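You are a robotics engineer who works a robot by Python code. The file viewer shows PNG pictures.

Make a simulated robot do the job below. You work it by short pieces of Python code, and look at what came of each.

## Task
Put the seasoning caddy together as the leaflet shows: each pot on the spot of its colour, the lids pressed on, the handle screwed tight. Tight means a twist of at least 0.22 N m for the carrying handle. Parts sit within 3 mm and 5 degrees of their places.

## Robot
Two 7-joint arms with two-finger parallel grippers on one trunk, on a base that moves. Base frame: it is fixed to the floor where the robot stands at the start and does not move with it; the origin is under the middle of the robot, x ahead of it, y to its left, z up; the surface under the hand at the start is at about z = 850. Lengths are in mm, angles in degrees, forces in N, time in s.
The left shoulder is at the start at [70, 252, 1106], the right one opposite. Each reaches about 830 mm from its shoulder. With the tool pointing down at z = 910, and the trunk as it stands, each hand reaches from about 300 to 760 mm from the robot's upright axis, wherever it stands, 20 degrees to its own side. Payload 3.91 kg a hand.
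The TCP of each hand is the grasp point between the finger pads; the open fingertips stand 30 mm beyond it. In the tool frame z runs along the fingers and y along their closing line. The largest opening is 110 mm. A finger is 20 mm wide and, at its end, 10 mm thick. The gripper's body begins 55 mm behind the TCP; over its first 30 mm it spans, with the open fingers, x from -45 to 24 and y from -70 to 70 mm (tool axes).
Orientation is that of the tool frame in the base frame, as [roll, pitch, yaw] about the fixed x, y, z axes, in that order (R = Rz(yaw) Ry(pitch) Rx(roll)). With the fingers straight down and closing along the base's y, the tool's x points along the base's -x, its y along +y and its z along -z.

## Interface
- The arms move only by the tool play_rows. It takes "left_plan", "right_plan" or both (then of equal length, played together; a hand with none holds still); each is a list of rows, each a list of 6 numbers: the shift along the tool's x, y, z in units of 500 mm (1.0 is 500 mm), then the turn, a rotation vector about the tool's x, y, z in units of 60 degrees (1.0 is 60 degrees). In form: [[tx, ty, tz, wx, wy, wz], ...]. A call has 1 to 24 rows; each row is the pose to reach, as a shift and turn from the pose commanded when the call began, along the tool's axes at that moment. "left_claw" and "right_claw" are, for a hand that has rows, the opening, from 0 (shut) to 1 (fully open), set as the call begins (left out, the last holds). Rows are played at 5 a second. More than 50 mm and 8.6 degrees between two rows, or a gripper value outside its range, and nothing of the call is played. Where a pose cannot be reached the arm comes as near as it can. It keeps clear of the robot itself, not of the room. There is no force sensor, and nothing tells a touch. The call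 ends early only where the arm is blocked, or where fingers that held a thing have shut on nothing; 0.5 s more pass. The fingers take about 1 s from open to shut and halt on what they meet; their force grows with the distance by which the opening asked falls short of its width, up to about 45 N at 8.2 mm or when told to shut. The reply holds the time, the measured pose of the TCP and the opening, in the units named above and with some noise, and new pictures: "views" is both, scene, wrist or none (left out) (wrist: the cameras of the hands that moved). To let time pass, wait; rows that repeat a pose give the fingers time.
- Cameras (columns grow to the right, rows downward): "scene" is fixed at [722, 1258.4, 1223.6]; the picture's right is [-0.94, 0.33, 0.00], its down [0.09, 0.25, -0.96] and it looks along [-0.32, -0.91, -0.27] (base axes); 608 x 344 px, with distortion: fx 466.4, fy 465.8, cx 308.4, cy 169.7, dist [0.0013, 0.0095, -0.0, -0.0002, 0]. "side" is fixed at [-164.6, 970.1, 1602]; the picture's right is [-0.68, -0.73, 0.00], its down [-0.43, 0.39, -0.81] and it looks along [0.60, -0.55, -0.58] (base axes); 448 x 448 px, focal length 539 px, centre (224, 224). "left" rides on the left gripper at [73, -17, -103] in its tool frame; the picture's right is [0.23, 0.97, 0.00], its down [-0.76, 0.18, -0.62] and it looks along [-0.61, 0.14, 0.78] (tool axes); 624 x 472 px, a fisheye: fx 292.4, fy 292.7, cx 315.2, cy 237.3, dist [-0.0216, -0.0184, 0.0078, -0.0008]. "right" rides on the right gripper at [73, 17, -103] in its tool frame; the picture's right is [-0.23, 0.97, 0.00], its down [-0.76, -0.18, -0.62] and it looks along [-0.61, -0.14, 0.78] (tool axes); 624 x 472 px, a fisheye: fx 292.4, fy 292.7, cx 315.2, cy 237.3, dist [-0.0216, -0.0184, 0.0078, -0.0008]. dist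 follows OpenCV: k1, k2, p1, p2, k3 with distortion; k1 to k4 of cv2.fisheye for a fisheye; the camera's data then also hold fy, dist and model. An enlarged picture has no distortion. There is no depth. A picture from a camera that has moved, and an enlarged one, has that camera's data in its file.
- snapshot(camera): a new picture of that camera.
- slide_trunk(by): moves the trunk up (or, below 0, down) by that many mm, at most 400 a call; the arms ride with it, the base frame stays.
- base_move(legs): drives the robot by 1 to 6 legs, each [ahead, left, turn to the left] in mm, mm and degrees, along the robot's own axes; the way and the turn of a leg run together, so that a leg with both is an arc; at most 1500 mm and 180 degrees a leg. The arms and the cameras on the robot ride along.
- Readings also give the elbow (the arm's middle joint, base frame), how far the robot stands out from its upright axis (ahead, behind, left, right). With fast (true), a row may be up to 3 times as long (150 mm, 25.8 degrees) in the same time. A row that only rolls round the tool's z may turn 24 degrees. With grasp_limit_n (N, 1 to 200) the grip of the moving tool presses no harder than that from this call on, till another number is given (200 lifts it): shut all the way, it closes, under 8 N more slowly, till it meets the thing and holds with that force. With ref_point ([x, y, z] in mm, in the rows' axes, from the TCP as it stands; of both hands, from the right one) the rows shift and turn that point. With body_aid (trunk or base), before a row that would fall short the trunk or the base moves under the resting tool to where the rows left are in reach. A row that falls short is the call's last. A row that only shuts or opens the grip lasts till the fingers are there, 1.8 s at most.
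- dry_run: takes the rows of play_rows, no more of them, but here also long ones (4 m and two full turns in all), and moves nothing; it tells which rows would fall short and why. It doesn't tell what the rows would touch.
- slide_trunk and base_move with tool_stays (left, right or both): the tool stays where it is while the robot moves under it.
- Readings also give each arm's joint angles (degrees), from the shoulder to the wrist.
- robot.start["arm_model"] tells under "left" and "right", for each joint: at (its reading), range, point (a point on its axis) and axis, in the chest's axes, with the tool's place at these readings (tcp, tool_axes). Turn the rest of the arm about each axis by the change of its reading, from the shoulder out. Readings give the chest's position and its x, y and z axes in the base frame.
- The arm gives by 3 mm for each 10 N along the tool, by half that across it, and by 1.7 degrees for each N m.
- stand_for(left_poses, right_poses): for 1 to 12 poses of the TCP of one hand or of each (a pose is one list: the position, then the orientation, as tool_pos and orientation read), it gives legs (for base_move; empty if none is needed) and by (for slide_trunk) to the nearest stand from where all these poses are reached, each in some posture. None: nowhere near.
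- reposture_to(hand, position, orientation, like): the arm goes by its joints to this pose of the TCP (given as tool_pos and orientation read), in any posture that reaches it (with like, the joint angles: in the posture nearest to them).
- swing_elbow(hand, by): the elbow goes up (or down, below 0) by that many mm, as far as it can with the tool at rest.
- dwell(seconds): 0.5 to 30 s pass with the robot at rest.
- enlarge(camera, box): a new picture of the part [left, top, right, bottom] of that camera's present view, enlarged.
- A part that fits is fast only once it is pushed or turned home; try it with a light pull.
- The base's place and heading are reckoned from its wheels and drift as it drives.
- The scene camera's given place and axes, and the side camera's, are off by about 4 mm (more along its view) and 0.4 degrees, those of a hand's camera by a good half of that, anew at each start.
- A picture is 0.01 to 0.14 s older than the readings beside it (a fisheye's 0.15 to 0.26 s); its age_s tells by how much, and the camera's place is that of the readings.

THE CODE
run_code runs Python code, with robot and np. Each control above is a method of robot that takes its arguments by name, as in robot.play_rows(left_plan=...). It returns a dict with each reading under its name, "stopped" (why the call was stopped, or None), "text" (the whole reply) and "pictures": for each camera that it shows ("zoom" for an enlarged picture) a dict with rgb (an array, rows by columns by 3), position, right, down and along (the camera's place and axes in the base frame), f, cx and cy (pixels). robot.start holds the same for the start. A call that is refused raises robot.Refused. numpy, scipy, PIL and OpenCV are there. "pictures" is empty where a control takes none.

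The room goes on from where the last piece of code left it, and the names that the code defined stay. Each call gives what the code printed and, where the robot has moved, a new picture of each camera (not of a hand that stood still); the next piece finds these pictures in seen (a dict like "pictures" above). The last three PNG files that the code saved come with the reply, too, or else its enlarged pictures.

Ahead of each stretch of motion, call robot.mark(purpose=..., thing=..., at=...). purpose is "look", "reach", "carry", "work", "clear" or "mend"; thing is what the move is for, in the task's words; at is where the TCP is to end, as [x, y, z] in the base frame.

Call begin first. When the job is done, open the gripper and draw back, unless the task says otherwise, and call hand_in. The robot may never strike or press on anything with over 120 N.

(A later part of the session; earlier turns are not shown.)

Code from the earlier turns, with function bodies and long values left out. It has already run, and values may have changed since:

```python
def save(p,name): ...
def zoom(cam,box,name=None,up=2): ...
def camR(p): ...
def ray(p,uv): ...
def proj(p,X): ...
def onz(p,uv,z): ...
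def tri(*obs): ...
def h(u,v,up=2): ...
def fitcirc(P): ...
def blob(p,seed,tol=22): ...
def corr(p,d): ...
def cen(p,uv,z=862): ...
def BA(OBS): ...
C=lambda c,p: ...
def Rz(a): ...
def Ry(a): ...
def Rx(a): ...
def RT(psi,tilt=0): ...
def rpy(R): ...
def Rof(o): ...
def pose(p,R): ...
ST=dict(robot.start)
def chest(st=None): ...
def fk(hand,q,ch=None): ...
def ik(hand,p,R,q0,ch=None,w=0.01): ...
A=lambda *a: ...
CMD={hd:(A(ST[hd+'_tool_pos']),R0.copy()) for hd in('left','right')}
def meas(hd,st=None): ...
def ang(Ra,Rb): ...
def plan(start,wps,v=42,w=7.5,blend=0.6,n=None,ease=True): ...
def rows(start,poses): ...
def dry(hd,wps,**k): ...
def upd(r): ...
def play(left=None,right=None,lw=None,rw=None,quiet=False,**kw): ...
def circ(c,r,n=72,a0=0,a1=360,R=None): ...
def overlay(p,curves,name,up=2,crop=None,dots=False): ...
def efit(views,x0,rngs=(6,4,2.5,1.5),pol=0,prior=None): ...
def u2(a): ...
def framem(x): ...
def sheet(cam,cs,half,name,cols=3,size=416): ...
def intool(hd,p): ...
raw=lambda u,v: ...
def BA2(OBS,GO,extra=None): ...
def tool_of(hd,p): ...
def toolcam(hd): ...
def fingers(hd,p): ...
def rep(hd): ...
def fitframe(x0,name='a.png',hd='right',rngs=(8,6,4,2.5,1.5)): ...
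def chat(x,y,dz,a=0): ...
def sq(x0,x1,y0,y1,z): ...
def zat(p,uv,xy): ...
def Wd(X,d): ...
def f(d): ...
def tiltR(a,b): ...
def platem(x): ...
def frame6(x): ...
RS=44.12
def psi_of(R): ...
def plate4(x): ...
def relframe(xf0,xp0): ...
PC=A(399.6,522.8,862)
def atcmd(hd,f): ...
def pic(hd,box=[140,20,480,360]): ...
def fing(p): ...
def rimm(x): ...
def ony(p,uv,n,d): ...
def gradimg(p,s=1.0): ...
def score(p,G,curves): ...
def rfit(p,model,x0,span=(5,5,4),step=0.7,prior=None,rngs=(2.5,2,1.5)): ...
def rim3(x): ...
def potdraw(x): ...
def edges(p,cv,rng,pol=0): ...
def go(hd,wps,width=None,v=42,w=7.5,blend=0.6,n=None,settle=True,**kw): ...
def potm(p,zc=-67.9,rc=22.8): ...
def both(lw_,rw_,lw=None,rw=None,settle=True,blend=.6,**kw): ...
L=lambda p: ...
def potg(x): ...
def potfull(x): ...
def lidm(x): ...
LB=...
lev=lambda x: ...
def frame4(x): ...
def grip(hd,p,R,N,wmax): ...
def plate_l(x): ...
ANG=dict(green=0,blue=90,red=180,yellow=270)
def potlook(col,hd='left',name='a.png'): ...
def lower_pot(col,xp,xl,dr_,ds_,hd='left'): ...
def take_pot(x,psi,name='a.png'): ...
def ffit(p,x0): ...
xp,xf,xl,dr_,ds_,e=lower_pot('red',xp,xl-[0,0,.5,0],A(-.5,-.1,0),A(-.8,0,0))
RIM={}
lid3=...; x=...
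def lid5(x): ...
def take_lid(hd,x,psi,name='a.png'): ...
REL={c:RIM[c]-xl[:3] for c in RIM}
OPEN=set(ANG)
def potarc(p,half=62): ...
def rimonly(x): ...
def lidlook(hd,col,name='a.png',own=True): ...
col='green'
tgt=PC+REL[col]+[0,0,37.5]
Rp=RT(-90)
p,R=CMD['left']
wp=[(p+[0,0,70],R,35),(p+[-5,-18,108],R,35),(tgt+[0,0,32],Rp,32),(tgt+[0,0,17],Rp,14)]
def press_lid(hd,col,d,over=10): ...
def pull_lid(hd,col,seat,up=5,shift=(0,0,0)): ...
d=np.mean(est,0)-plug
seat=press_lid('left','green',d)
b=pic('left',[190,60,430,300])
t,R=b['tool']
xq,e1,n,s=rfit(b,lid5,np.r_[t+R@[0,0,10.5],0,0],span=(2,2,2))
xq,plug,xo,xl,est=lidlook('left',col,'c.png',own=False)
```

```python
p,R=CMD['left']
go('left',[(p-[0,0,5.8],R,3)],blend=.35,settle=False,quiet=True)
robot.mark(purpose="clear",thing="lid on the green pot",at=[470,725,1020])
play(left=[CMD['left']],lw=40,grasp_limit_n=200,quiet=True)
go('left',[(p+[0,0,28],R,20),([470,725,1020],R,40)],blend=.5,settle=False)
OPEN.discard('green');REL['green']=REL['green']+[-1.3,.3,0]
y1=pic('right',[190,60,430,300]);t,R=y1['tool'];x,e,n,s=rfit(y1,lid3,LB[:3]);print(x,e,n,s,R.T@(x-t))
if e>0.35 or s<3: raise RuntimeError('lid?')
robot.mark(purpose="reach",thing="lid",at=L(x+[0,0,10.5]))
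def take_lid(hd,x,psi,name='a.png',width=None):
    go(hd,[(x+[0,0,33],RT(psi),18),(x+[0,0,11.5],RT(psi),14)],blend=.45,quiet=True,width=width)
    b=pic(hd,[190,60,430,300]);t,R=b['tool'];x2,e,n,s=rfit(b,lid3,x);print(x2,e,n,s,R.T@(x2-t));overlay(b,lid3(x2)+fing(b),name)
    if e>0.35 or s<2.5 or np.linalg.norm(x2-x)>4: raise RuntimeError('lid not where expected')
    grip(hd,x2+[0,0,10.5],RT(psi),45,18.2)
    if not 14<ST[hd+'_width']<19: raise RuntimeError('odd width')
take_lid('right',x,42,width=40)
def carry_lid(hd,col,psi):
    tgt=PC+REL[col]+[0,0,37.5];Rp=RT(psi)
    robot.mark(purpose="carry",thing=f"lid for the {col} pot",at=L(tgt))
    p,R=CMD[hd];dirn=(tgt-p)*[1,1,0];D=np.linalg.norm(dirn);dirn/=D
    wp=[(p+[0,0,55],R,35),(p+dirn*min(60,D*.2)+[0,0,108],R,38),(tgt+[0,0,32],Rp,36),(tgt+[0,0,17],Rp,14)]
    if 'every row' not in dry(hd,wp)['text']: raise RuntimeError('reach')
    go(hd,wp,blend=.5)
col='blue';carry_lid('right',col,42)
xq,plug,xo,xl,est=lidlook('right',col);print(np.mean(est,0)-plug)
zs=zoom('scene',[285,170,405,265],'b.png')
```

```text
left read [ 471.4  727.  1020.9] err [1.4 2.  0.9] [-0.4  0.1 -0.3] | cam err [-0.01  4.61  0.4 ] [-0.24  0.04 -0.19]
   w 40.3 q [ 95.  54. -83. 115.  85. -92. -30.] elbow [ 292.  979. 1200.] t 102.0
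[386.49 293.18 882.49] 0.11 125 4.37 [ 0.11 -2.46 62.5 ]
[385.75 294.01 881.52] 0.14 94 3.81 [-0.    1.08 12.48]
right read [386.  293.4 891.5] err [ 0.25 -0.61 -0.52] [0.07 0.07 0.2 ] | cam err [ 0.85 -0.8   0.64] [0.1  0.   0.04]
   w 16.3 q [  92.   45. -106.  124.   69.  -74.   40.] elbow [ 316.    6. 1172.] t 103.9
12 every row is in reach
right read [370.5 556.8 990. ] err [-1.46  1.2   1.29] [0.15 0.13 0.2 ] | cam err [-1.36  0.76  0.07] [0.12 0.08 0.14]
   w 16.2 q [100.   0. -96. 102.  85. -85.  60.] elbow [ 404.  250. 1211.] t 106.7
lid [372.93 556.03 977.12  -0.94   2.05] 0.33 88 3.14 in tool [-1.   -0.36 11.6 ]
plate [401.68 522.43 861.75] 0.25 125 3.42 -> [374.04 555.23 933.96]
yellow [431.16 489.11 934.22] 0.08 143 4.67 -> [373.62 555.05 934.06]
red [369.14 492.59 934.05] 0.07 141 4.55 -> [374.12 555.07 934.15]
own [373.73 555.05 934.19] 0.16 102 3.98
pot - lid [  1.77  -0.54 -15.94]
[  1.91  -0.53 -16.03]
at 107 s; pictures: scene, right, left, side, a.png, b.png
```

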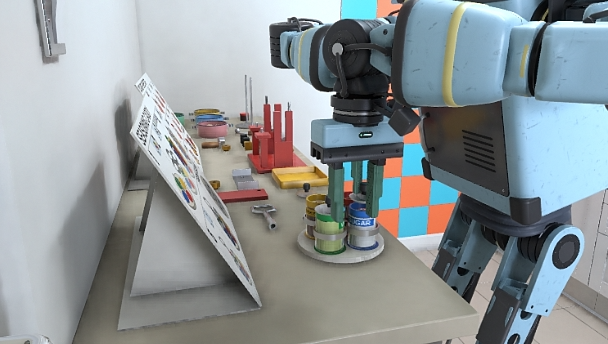

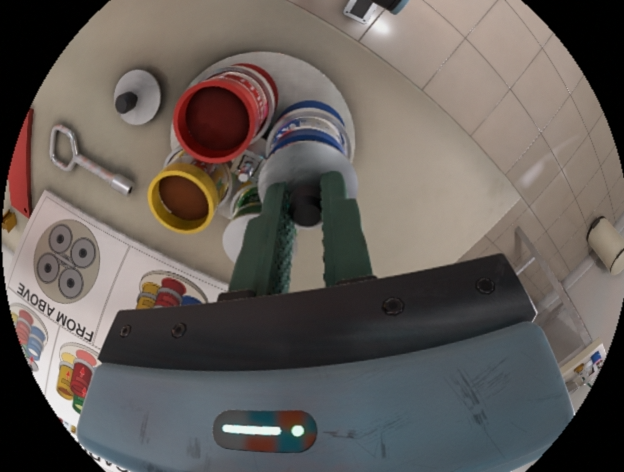

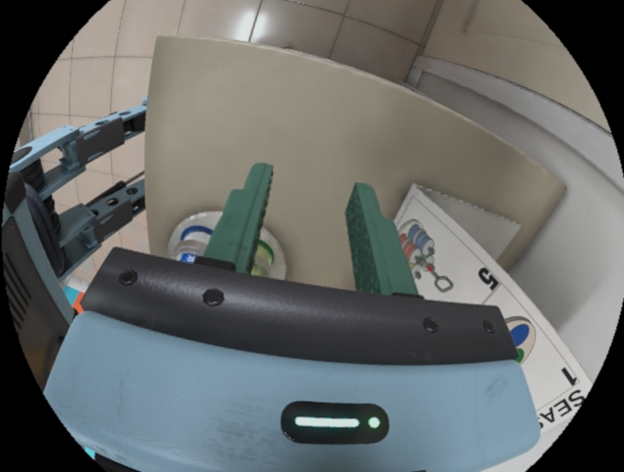

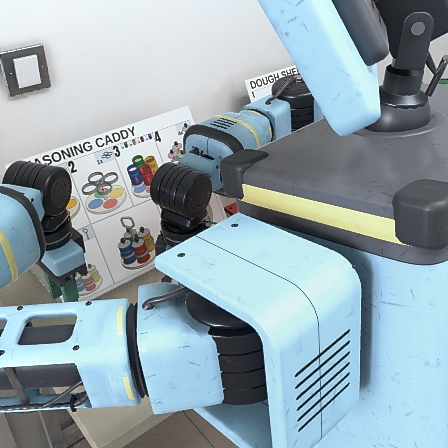

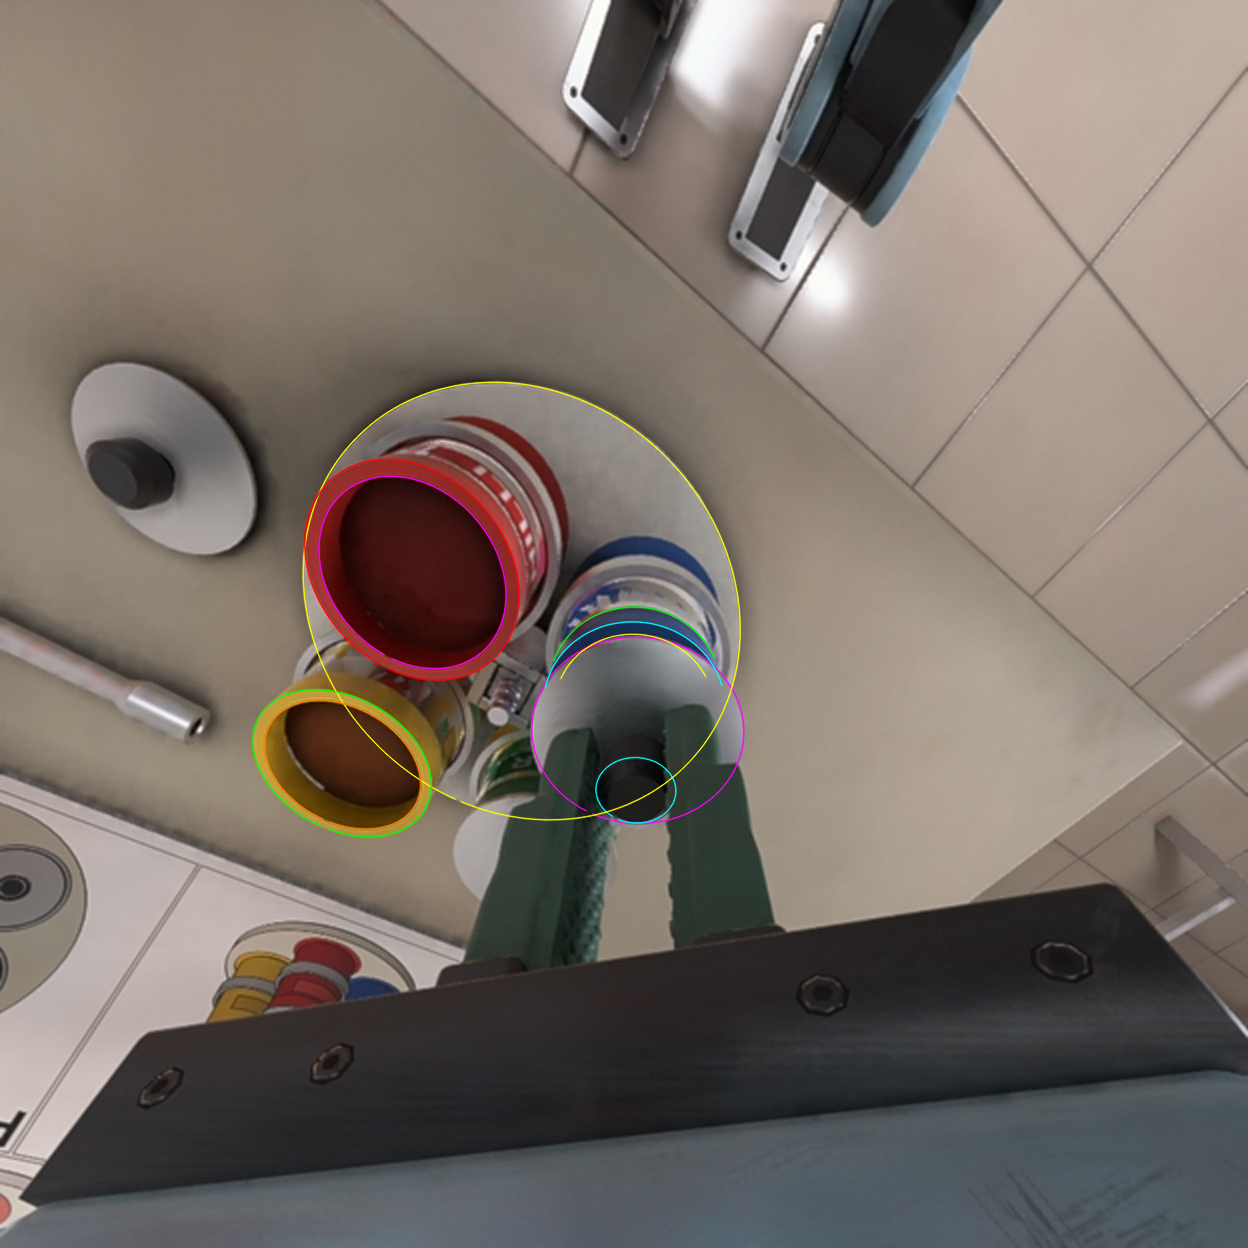

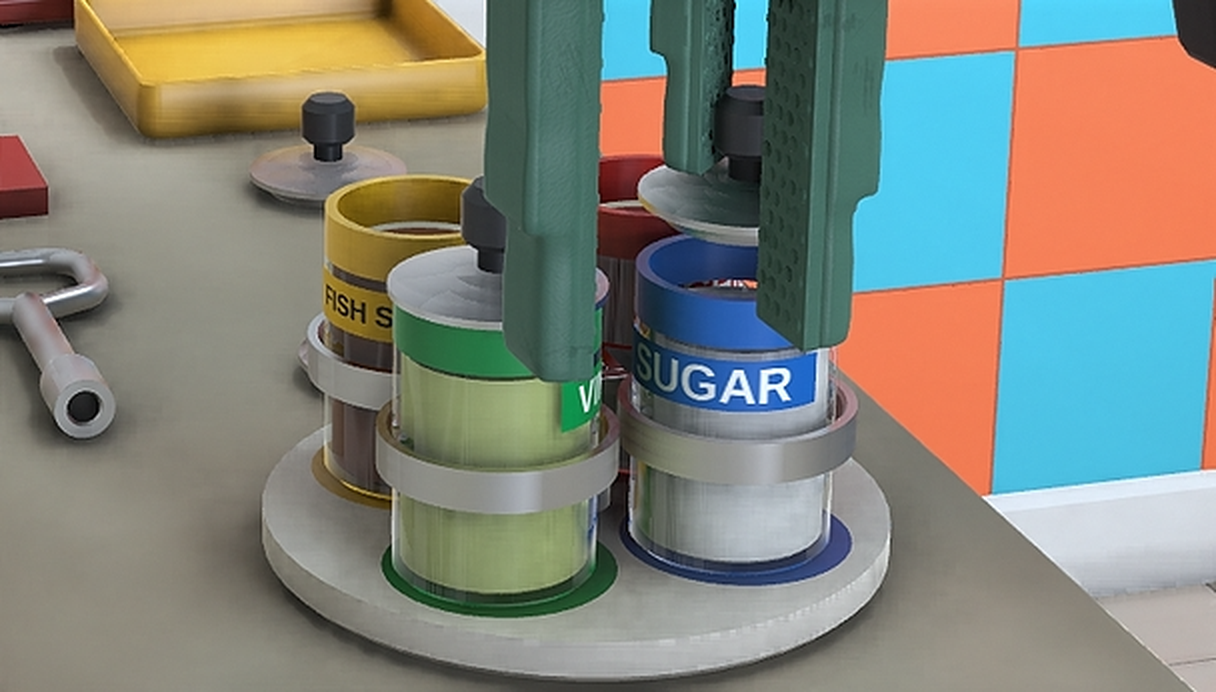

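```python
def lidpose(hd):
    b=pic(hd,[230,100,400,270]);t,R=b['tool'];xq,e1,n,s=rfit(b,lid5,np.r_[t+R@[0,0,10.5],0,0],span=(2,2,2));print('lid',xq,e1,n,s,'in tool',R.T@(xq[:3]-t));return b,xq
b,xq=lidpose('right');plug=xq[:3]+tiltR(xq[3],xq[4])@[0,0,-27];d=np.mean(est,0)-plug;print(d);d[:2]*=0.75
seat=press_lid('right','blue',d)
za=zoom('scene',[290,180,400,265],'a.png');lidpose('right')
pull_lid('right','blue',seat,shift=(-.8,0,0))
zb=zoom('scene',[290,180,400,265],'b.png')
xq,plug,xo,xl,est=lidlook('right',col,'c.png',own=False);print('lid above its seat by',plug-np.mean(est,0))
```

```text
lid [372.47 556.22 978.    -0.47  -0.26] 0.14 79 2.78 in tool [-0.79  0.08 10.71]
[  1.27  -0.93 -16.9 ]
right read [371.7 555.4 972.3] err [-1.22  0.5  10.48] [0.22 0.06 0.2 ] | cam err [ 0.09  0.17 10.04] [ 0.27  0.01 -0.  ]
   w 16.2 q [ 99.   0. -97. 101.  83. -84.  59.] elbow [ 406.  249. 1198.] t 108.6
lid [373.49 555.49 951.15  -0.26  -0.02] 0.16 80 2.8 in tool [-0.8   0.02 10.67]
right read [373.9 555.6 975.3] err [ 1.78  0.7  -1.52] [0.15 0.13 0.2 ] | cam err [ 0.4  -1.04  0.07] [0.19 0.11 0.03]
   w 16.2 q [ 99.   0. -97. 102.  84. -84.  60.] elbow [ 404.  250. 1200.] t 109.9
lid [372.82 555.25 965.72  -1.07   2.21] 0.33 81 2.99 in tool [-0.74 -0.25 11.1 ]
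plate [399.64 522.41 863.1 ] 0.25 114 3.3 -> [372.   555.21 935.31]
yellow [429.18 489.   935.51] 0.08 144 4.61 -> [371.64 554.94 935.35]
red [367.11 492.59 935.52] 0.07 141 4.37 -> [372.09 555.07 935.62]
lid above its seat by [-0.09 -0.26  3.25]
at 110 s; pictures: scene, right, side, a.png, b.png, c.png
```

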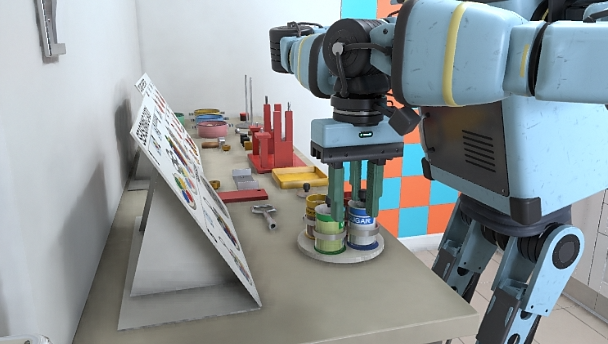

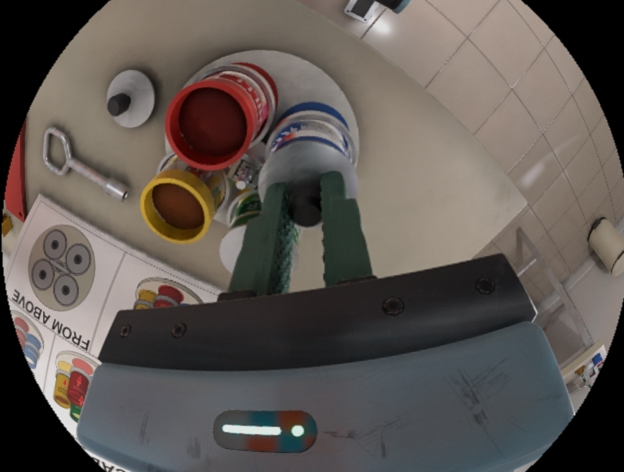

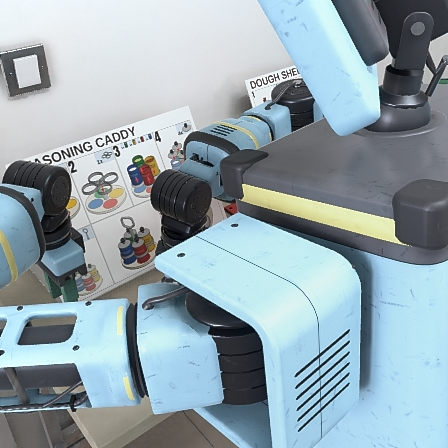

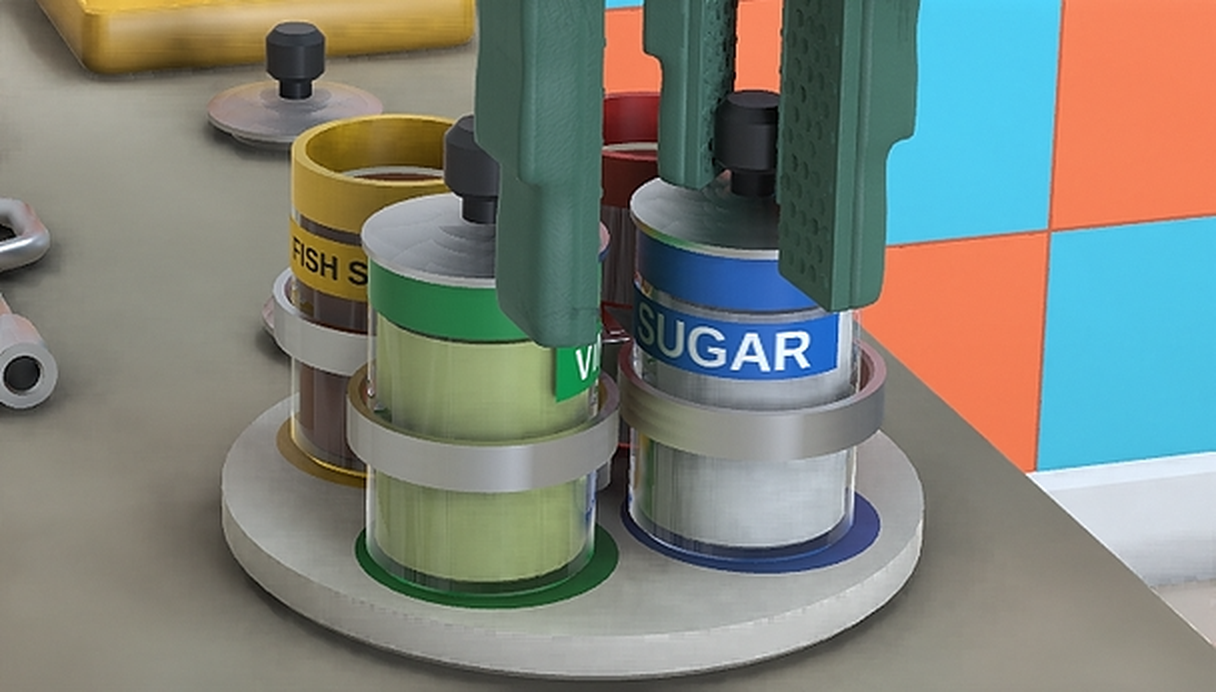

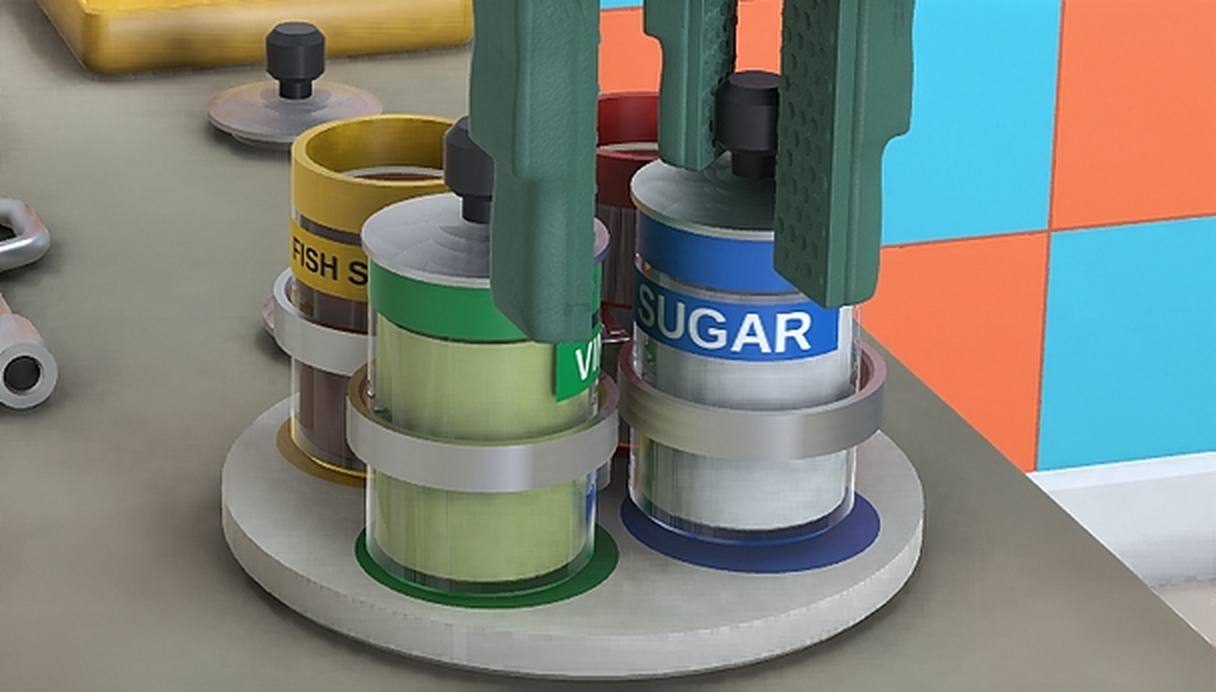

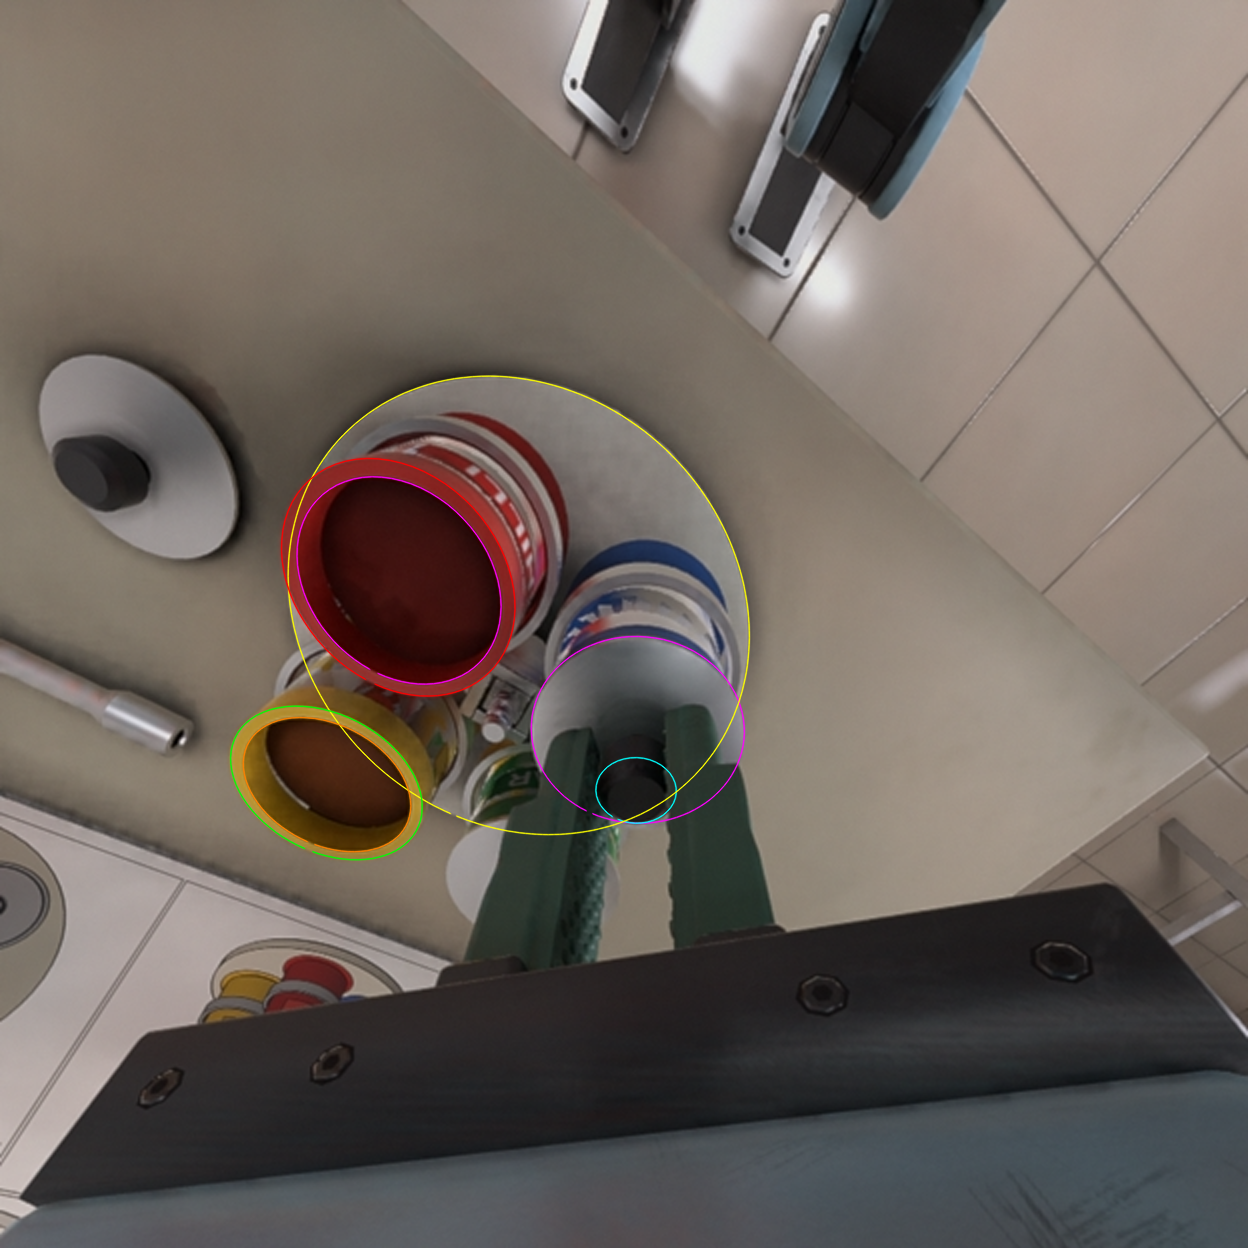

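```python
def next_lid(hd,col,LP,psi,down,shift=(0,0,0)):
    p,R=CMD[hd]
    go(hd,[(p+A(shift)-[0,0,1],R,2),(p+A(shift)-[0,0,down],R,3)],blend=.35,settle=False,quiet=True)
    robot.mark(purpose="clear",thing=f"lid on the {col} pot",at=L(p+[0,0,30]))
    play(**{hd:[CMD[hd]],hd[0]+'w':40},grasp_limit_n=200,quiet=True);OPEN.discard(col);REL[col]=REL[col]+A(shift)
    robot.mark(purpose="reach",thing="lid",at=L(LP+[0,0,10.5]))
    dirn=(p-LP)*[1,1,0];D=np.linalg.norm(dirn);dirn/=D
    wp=[(p+[0,0,34],R,20),(LP+dirn*max(0,min(60,(D-120)*.3))+[0,0,125],RT(psi),42),(LP+[0,0,72],RT(psi),35),(LP+[0,0,48],RT(psi),18)]
    if 'every row' not in dry(hd,wp)['text']: raise RuntimeError('reach')
    go(hd,wp,blend=.5)
    y1=pic(hd,[190,60,430,300]);t,R=y1['tool'];x,e,n,s=rfit(y1,lid3,LP);print(x,e,n,s,R.T@(x-t));overlay(y1,lid3(x)+fing(y1),'c.png')
    if e>0.35 or s<3: raise RuntimeError('lid?')
    return x
x=next_lid('right','blue',A(365,235,882),42,4.8,shift=(-1.2,.2,0))
take_lid('right',x,42,'c.png')
col='yellow';carry_lid('right',col,42)
xq,plug,xo,xl,est=lidlook('right',col);b,xq=lidpose('right');plug=xq[:3]+tiltR(xq[3],xq[4])@[0,0,-27];print(np.mean(est,0)-plug)
```

```text
13 every row is in reach
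right read [364.8 235.1 929.7] err [-0.2  0.1 -0.3] [ 0.14 -0.01  0.2 ] | cam err [ 0.32  1.65 -0.01] [ 0.32 -0.08  0.08]
   w 40.3 q [  95.   59. -104.  133.   72.  -77.   34.] elbow [ 264.  -49. 1195.] t 114.6
[365.12 233.68 881.98] 0.09 124 4.39 [ 0.95 -1.18 48.01]
[363.77 234.12 882.13] 0.17 101 3.82 [ 0.75  1.22 11.35]
right read [366.4 235.4 892.6] err [ 2.63  1.28 -0.03] [ 0.21 -0.08  0.2 ] | cam err [ 1.98  0.29 -0.28] [ 0.2  -0.1  -0.04]
   w 16.4 q [  92.   57. -108.  129.   66.  -73.   34.] elbow [ 268.  -42. 1181.] t 116.5
12 every row is in reach
right read [429.5 489.3 986.7] err [-0.01 -0.36 -2.17] [ 0.21 -0.08  0.2 ] | cam err [-0.42  0.6  -1.9 ] [ 0.33 -0.05  0.07]
   w 16.4 q [100.  12. -96. 103.  85. -84.  49.] elbow [ 404.  184. 1208.] t 119.3
lid [429.03 489.47 978.1   -0.01  -0.66] 0.24 84 3.17 in tool [ 0.52  0.15 10.76]
plate [400.44 523.5  863.66] 0.1 119 3.19 -> [430.35 490.36 936.03]
red [367.84 493.47 936.11] 0.12 133 4.74 -> [430.36 490.01 936.38]
own [428.21 489.38 941.81] 0.35 95 3.53
pot - lid [-1.13 -0.09 -9.3 ]
lid [429.46 489.6  978.29   0.12   0.04] 0.13 81 3.02 in tool [ 0.12 -0.04 10.58]
[  0.92   0.36 -14.92]
at 119 s; pictures: scene, right, side, c.png, a.png
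```

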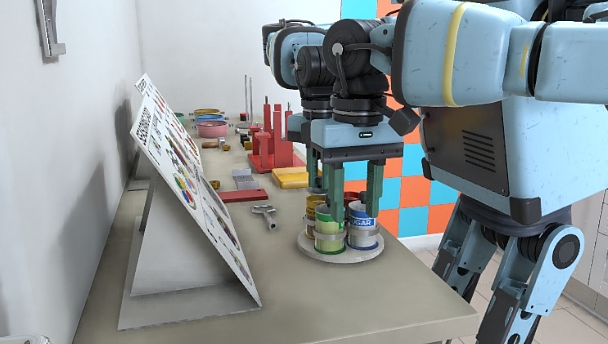

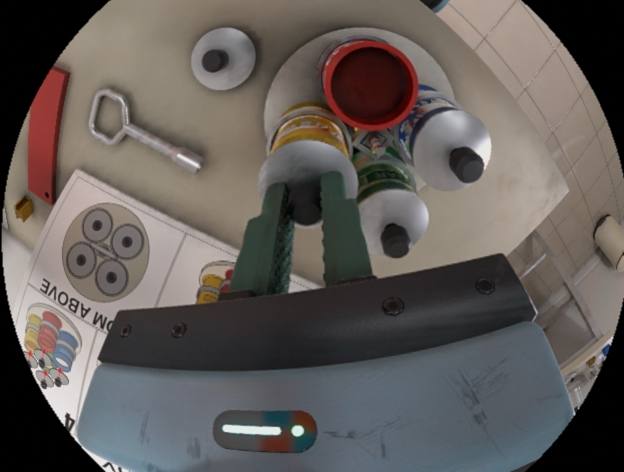

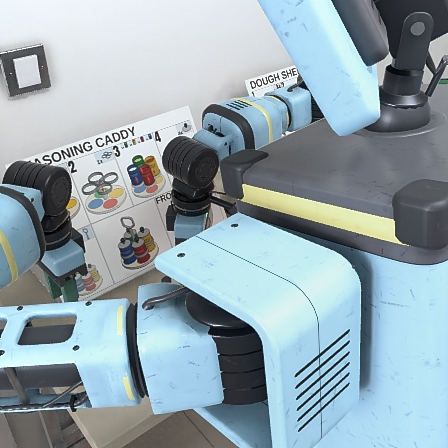

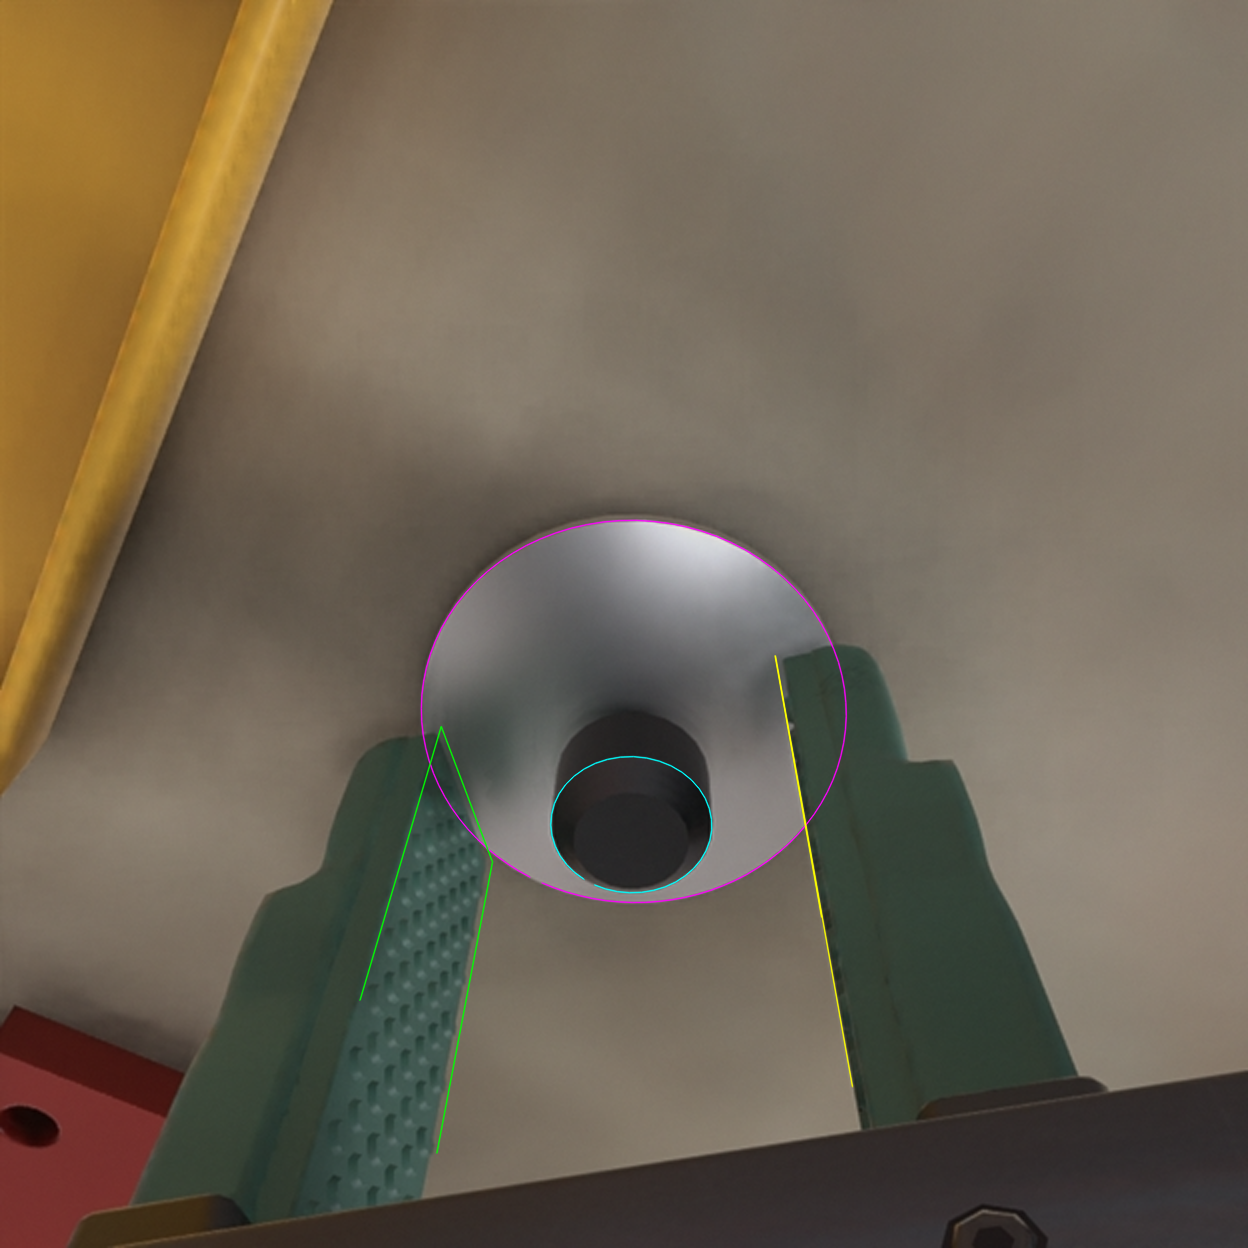

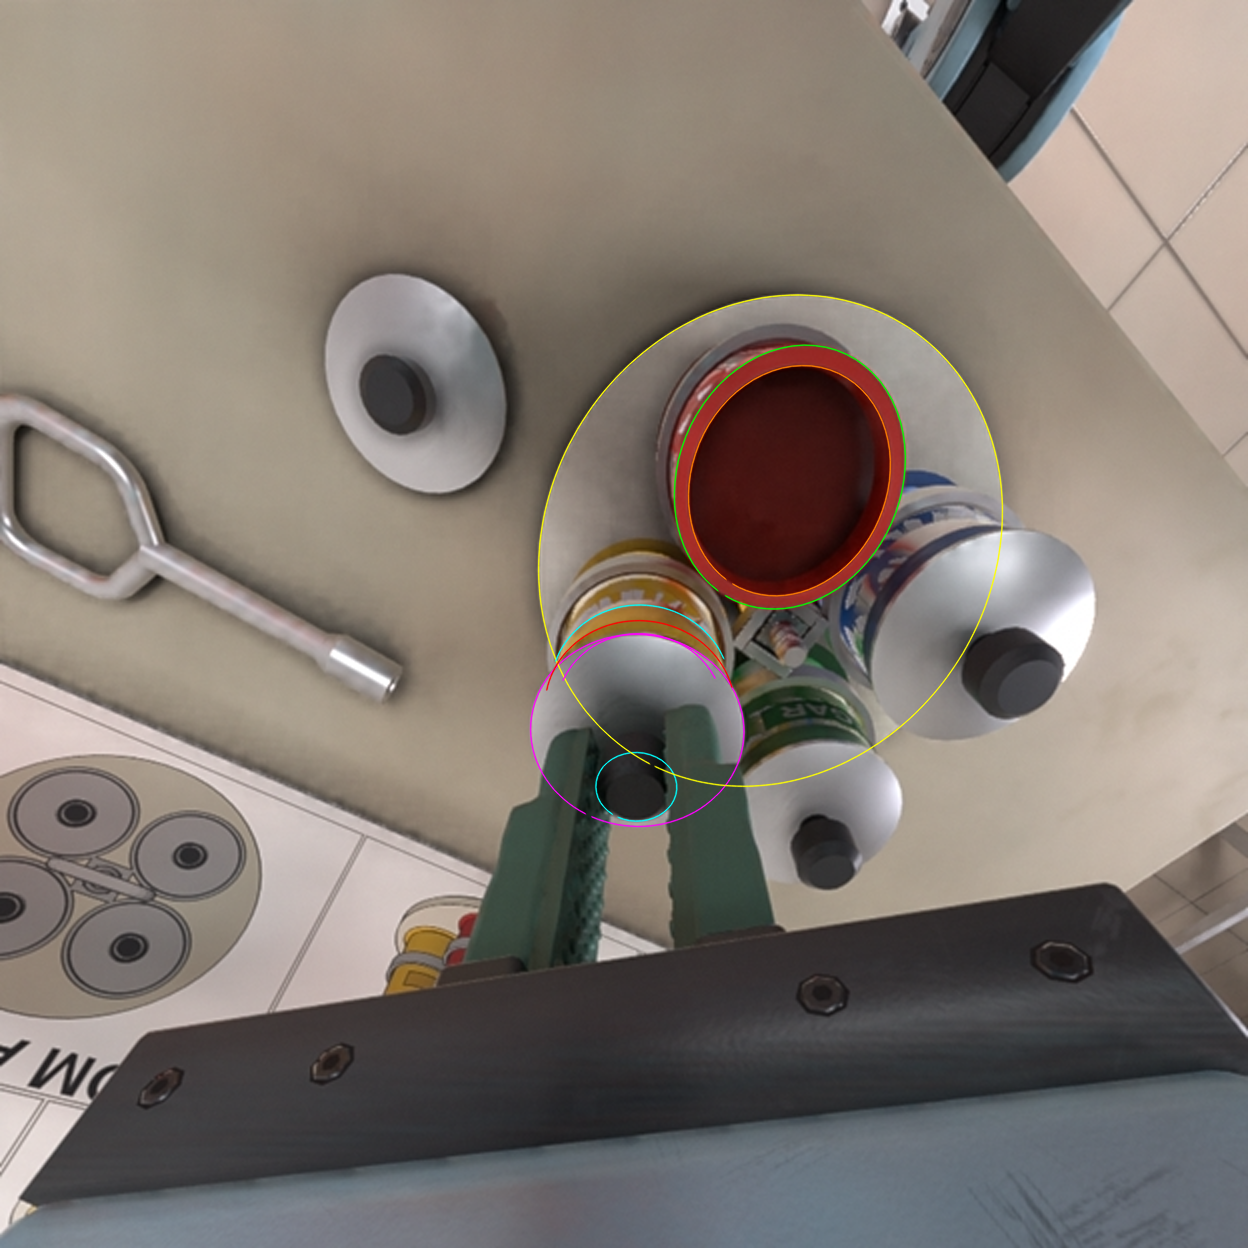

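```python
hr=pic('right',[85,75,215,185])
seat=press_lid('right','yellow',A(.6,.2,-16.2))
za=zoom('scene',[290,180,400,265],'a.png');lidpose('right')
pull_lid('right','yellow',seat)
zb=zoom('scene',[290,180,400,265],'b.png')
xq,plug,xo,xl,est=lidlook('right',col,'c.png',own=False);print('lid above its seat by',plug-np.mean(est,0))
b=pic('right',[170,0,500,290]);x,e,n,s=rfit(b,lid3,A(404.5,397.5,882));print('lidA',x,e,s);LA=x
```

```text
right read [429.7 490.7 971.8] err [-0.41  0.84  9.13] [ 0.35 -0.09  0.2 ] | cam err [-0.26 -0.75  9.65] [ 0.21 -0.17  0.13]
   w 16.4 q [100.  12. -97. 102.  84. -83.  48.] elbow [ 405.  182. 1203.] t 121.2
lid [430.07 489.83 952.09  -0.04   0.05] 0.14 74 2.97 in tool [ 0.1  -0.01 10.58]
right read [430.  489.1 977.6] err [-0.11 -0.76 -0.07] [ 0.14 -0.01  0.1 ] | cam err [ 0.51 -1.16  0.45] [ 0.15 -0.2  -0.05]
   w 16.4 q [100.  12. -97. 102.  84. -83.  49.] elbow [ 406.  185. 1208.] t 122.5
lid [430.96 490.12 965.59  -1.52   2.31] 0.32 80 3.37 in tool [-0.77 -0.39 12.08]
plate [400.76 523.08 862.59] 0.1 118 3.21 -> [430.67 489.94 934.96]
red [368.09 493.26 935.09] 0.11 133 4.76 -> [430.62 489.8  935.35]
lid above its seat by [-0.74 -0.4   3.27]
lidA [403.91 397.59 882.43] 0.11 4.82
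at 123 s; pictures: scene, right, side, a.png, b.png, c.png
```

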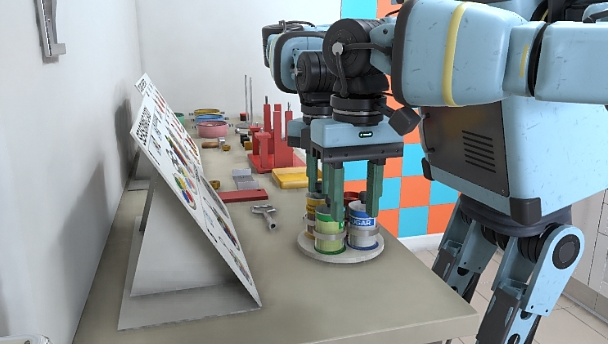

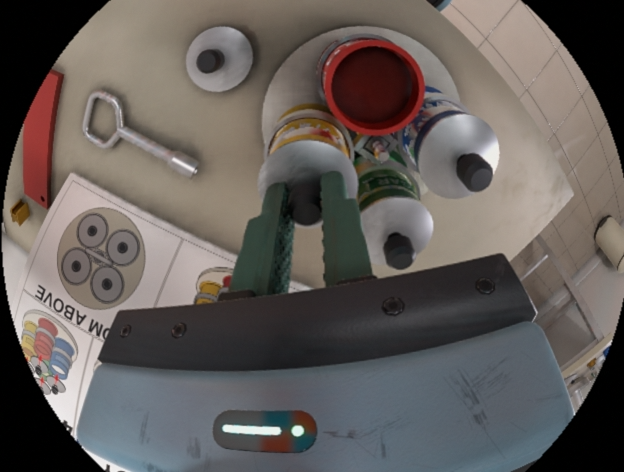

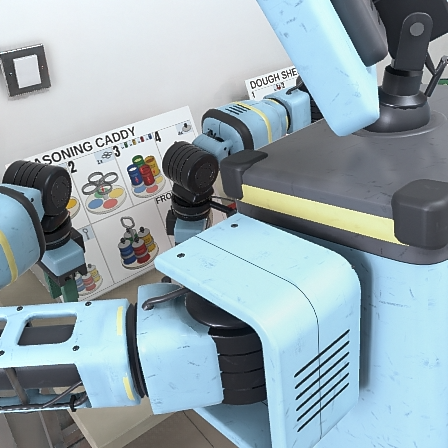

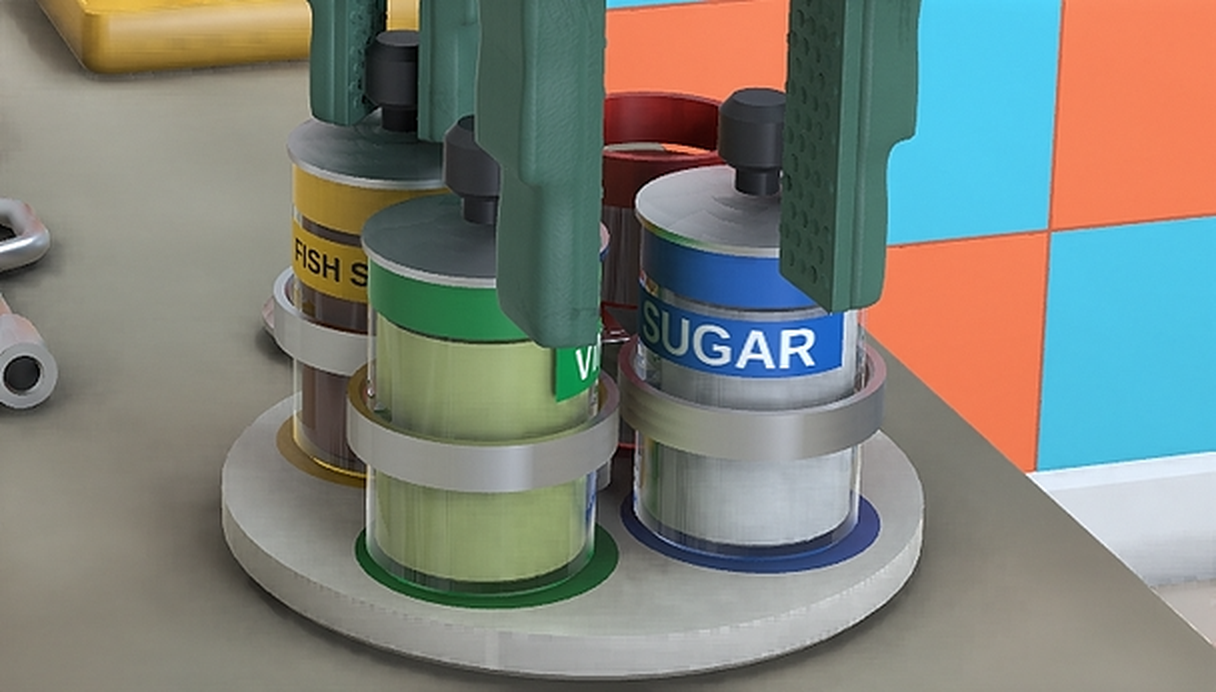

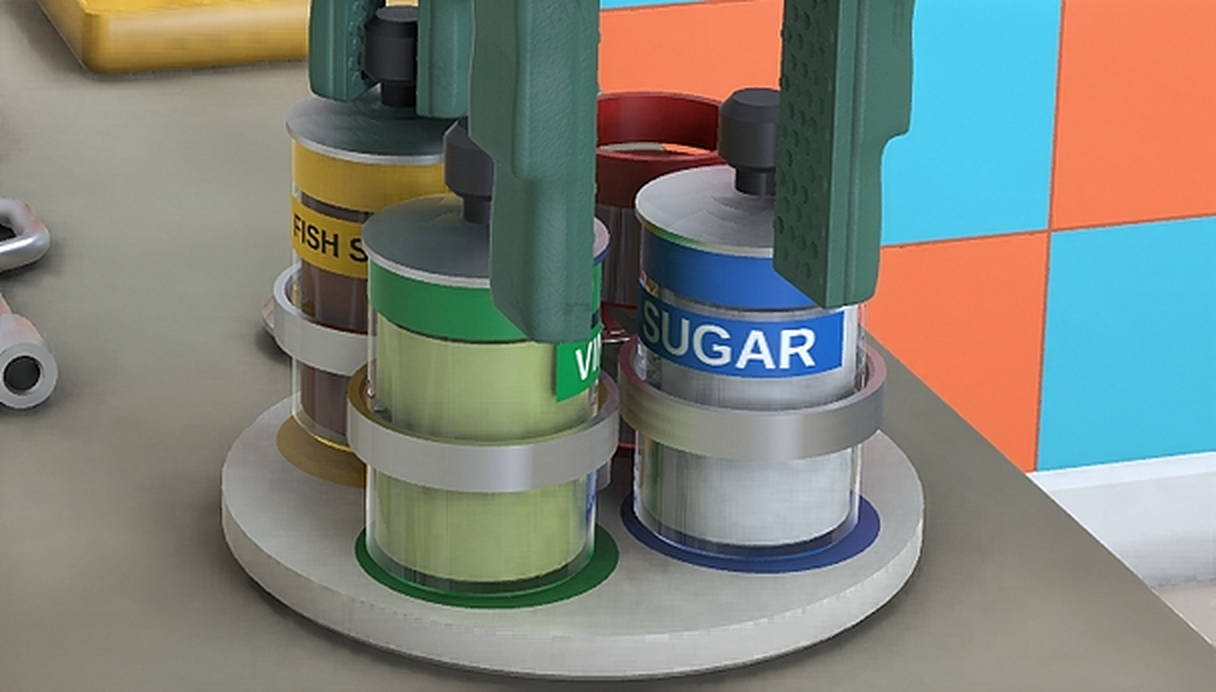

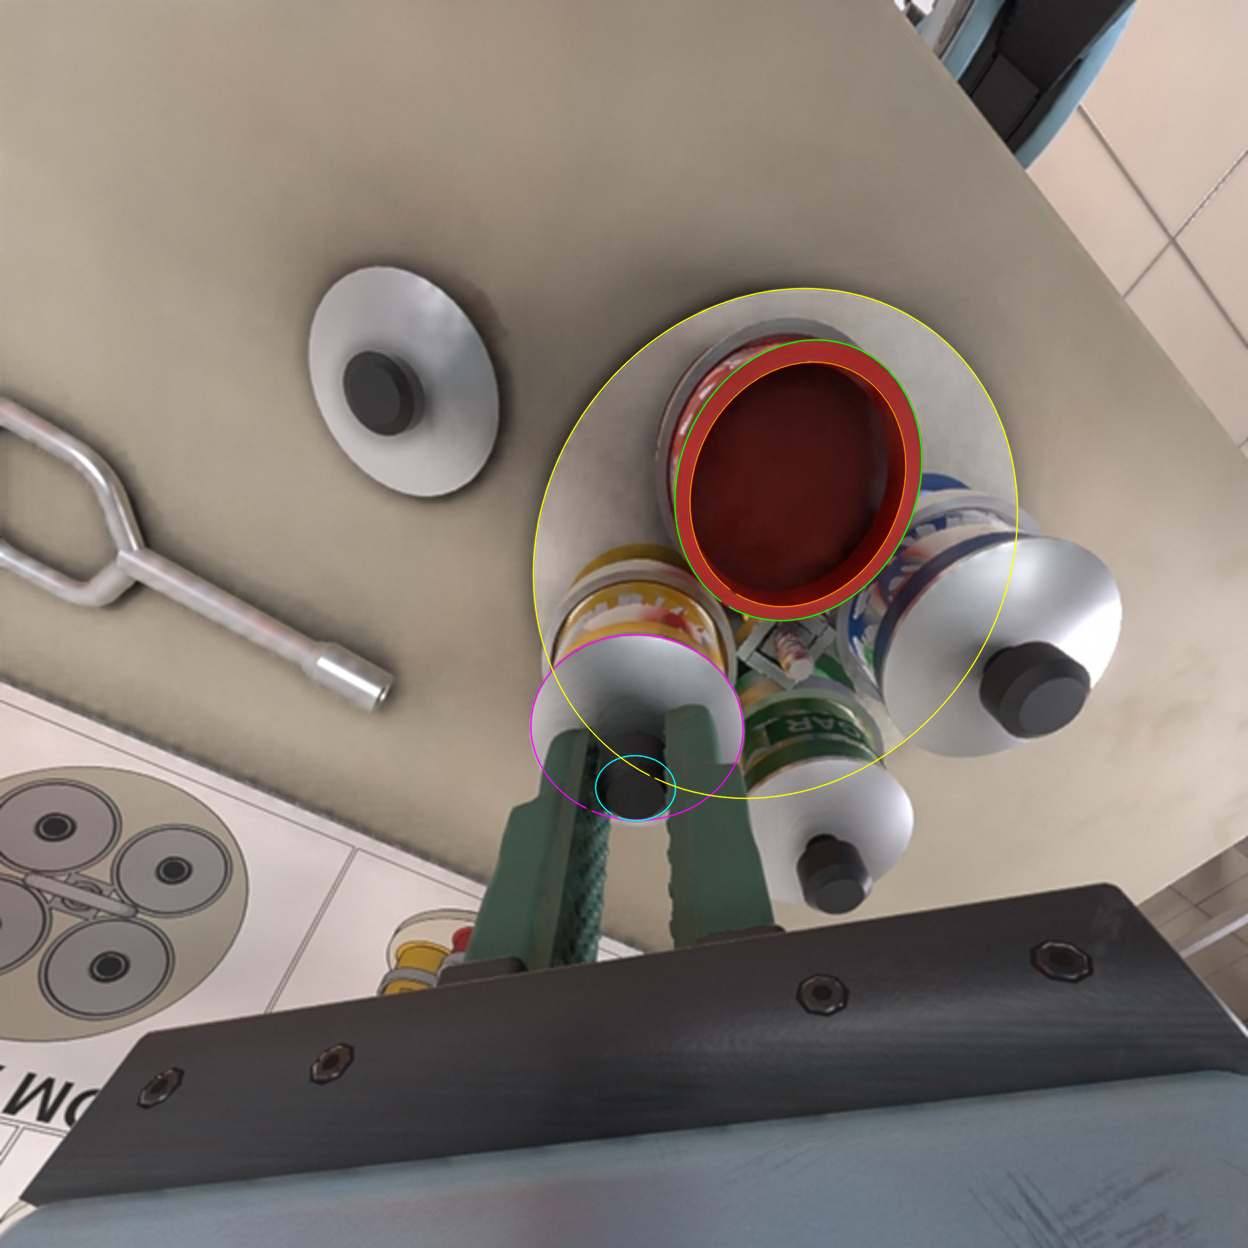

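```python
x=next_lid('right','yellow',LA,42,5.6,shift=(-.3,.3,0))
take_lid('right',x,42,'c.png')
col='red';carry_lid('right',col,42)
xq,plug,xo,xl,est=lidlook('right',col);b,xq=lidpose('right');plug=xq[:3]+tiltR(xq[3],xq[4])@[0,0,-27];print(xl+REL[col]-plug)
xo,e_,n,s=rfit(b,potarc(b),xl+REL[col],span=(2,2,0),prior=lambda x:A([(x[2]-xl[2]-72.3)*8]));print('own',xo,e_,n,s,xo-plug)
overlay(b,lid5(xq)+potarc(b)(xo),'b.png')
```

```text
9 every row is in reach
right read [403.4 397.4 931. ] err [-0.51 -0.19  0.57] [ 0.14 -0.01  0.1 ] | cam err [-0.57 -0.28 -0.75] [ 0.17 -0.07  0.03]
   w 40.2 q [  96.   27. -102.  116.   77.  -79.   49.] elbow [ 379.  100. 1185.] t 126.2
[403.48 397.23 881.15] 0.11 120 4.41 [ 0.68 -0.07 49.28]
[402.16 396.53 882.79] 0.31 92 3.66 [1.48 0.36 9.86]
right read [401.4 395.3 894.7] err [-0.76 -1.23  1.41] [ 0.14 -0.01  0.1 ] | cam err [ 1.01  0.56 -0.06] [ 0.26 -0.06  0.12]
   w 16.4 q [  92.   27. -104.  114.   72.  -77.   48.] elbow [ 376.   96. 1159.] t 128.1
8 every row is in reach
right read [367.2 492.6 988.3] err [ 0.21 -0.52 -0.31] [ 0.14 -0.01  0.1 ] | cam err [-0.46 -0.06 -1.23] [ 0.15 -0.16 -0.01]
   w 16.3 q [100.  11. -96. 114.  84. -85.  61.] elbow [ 406.  189. 1205.] t 130.3
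lid [366.89 493.3  977.24   0.75  -0.77] 0.21 82 3.31 in tool [-0.02  0.19 11.37]
plate [400.46 522.66 861.58] 0.43 118 3.28 -> [367.85 492.97 933.69]
own [366.96 493.09 938.94] 0.29 105 3.98
pot - lid [ -0.29  -0.56 -11.3 ]
lid [367.03 493.49 976.6    0.87  -1.1 ] 0.28 72 3.09 in tool [-0.24  0.24 12.01]
[  0.3   -0.93 -15.92]
own [367.41 493.33 937.57] 0.25 85 3.88 [ -0.13  -0.57 -12.04]
at 130 s; pictures: scene, right, side, c.png, a.png, b.png
```

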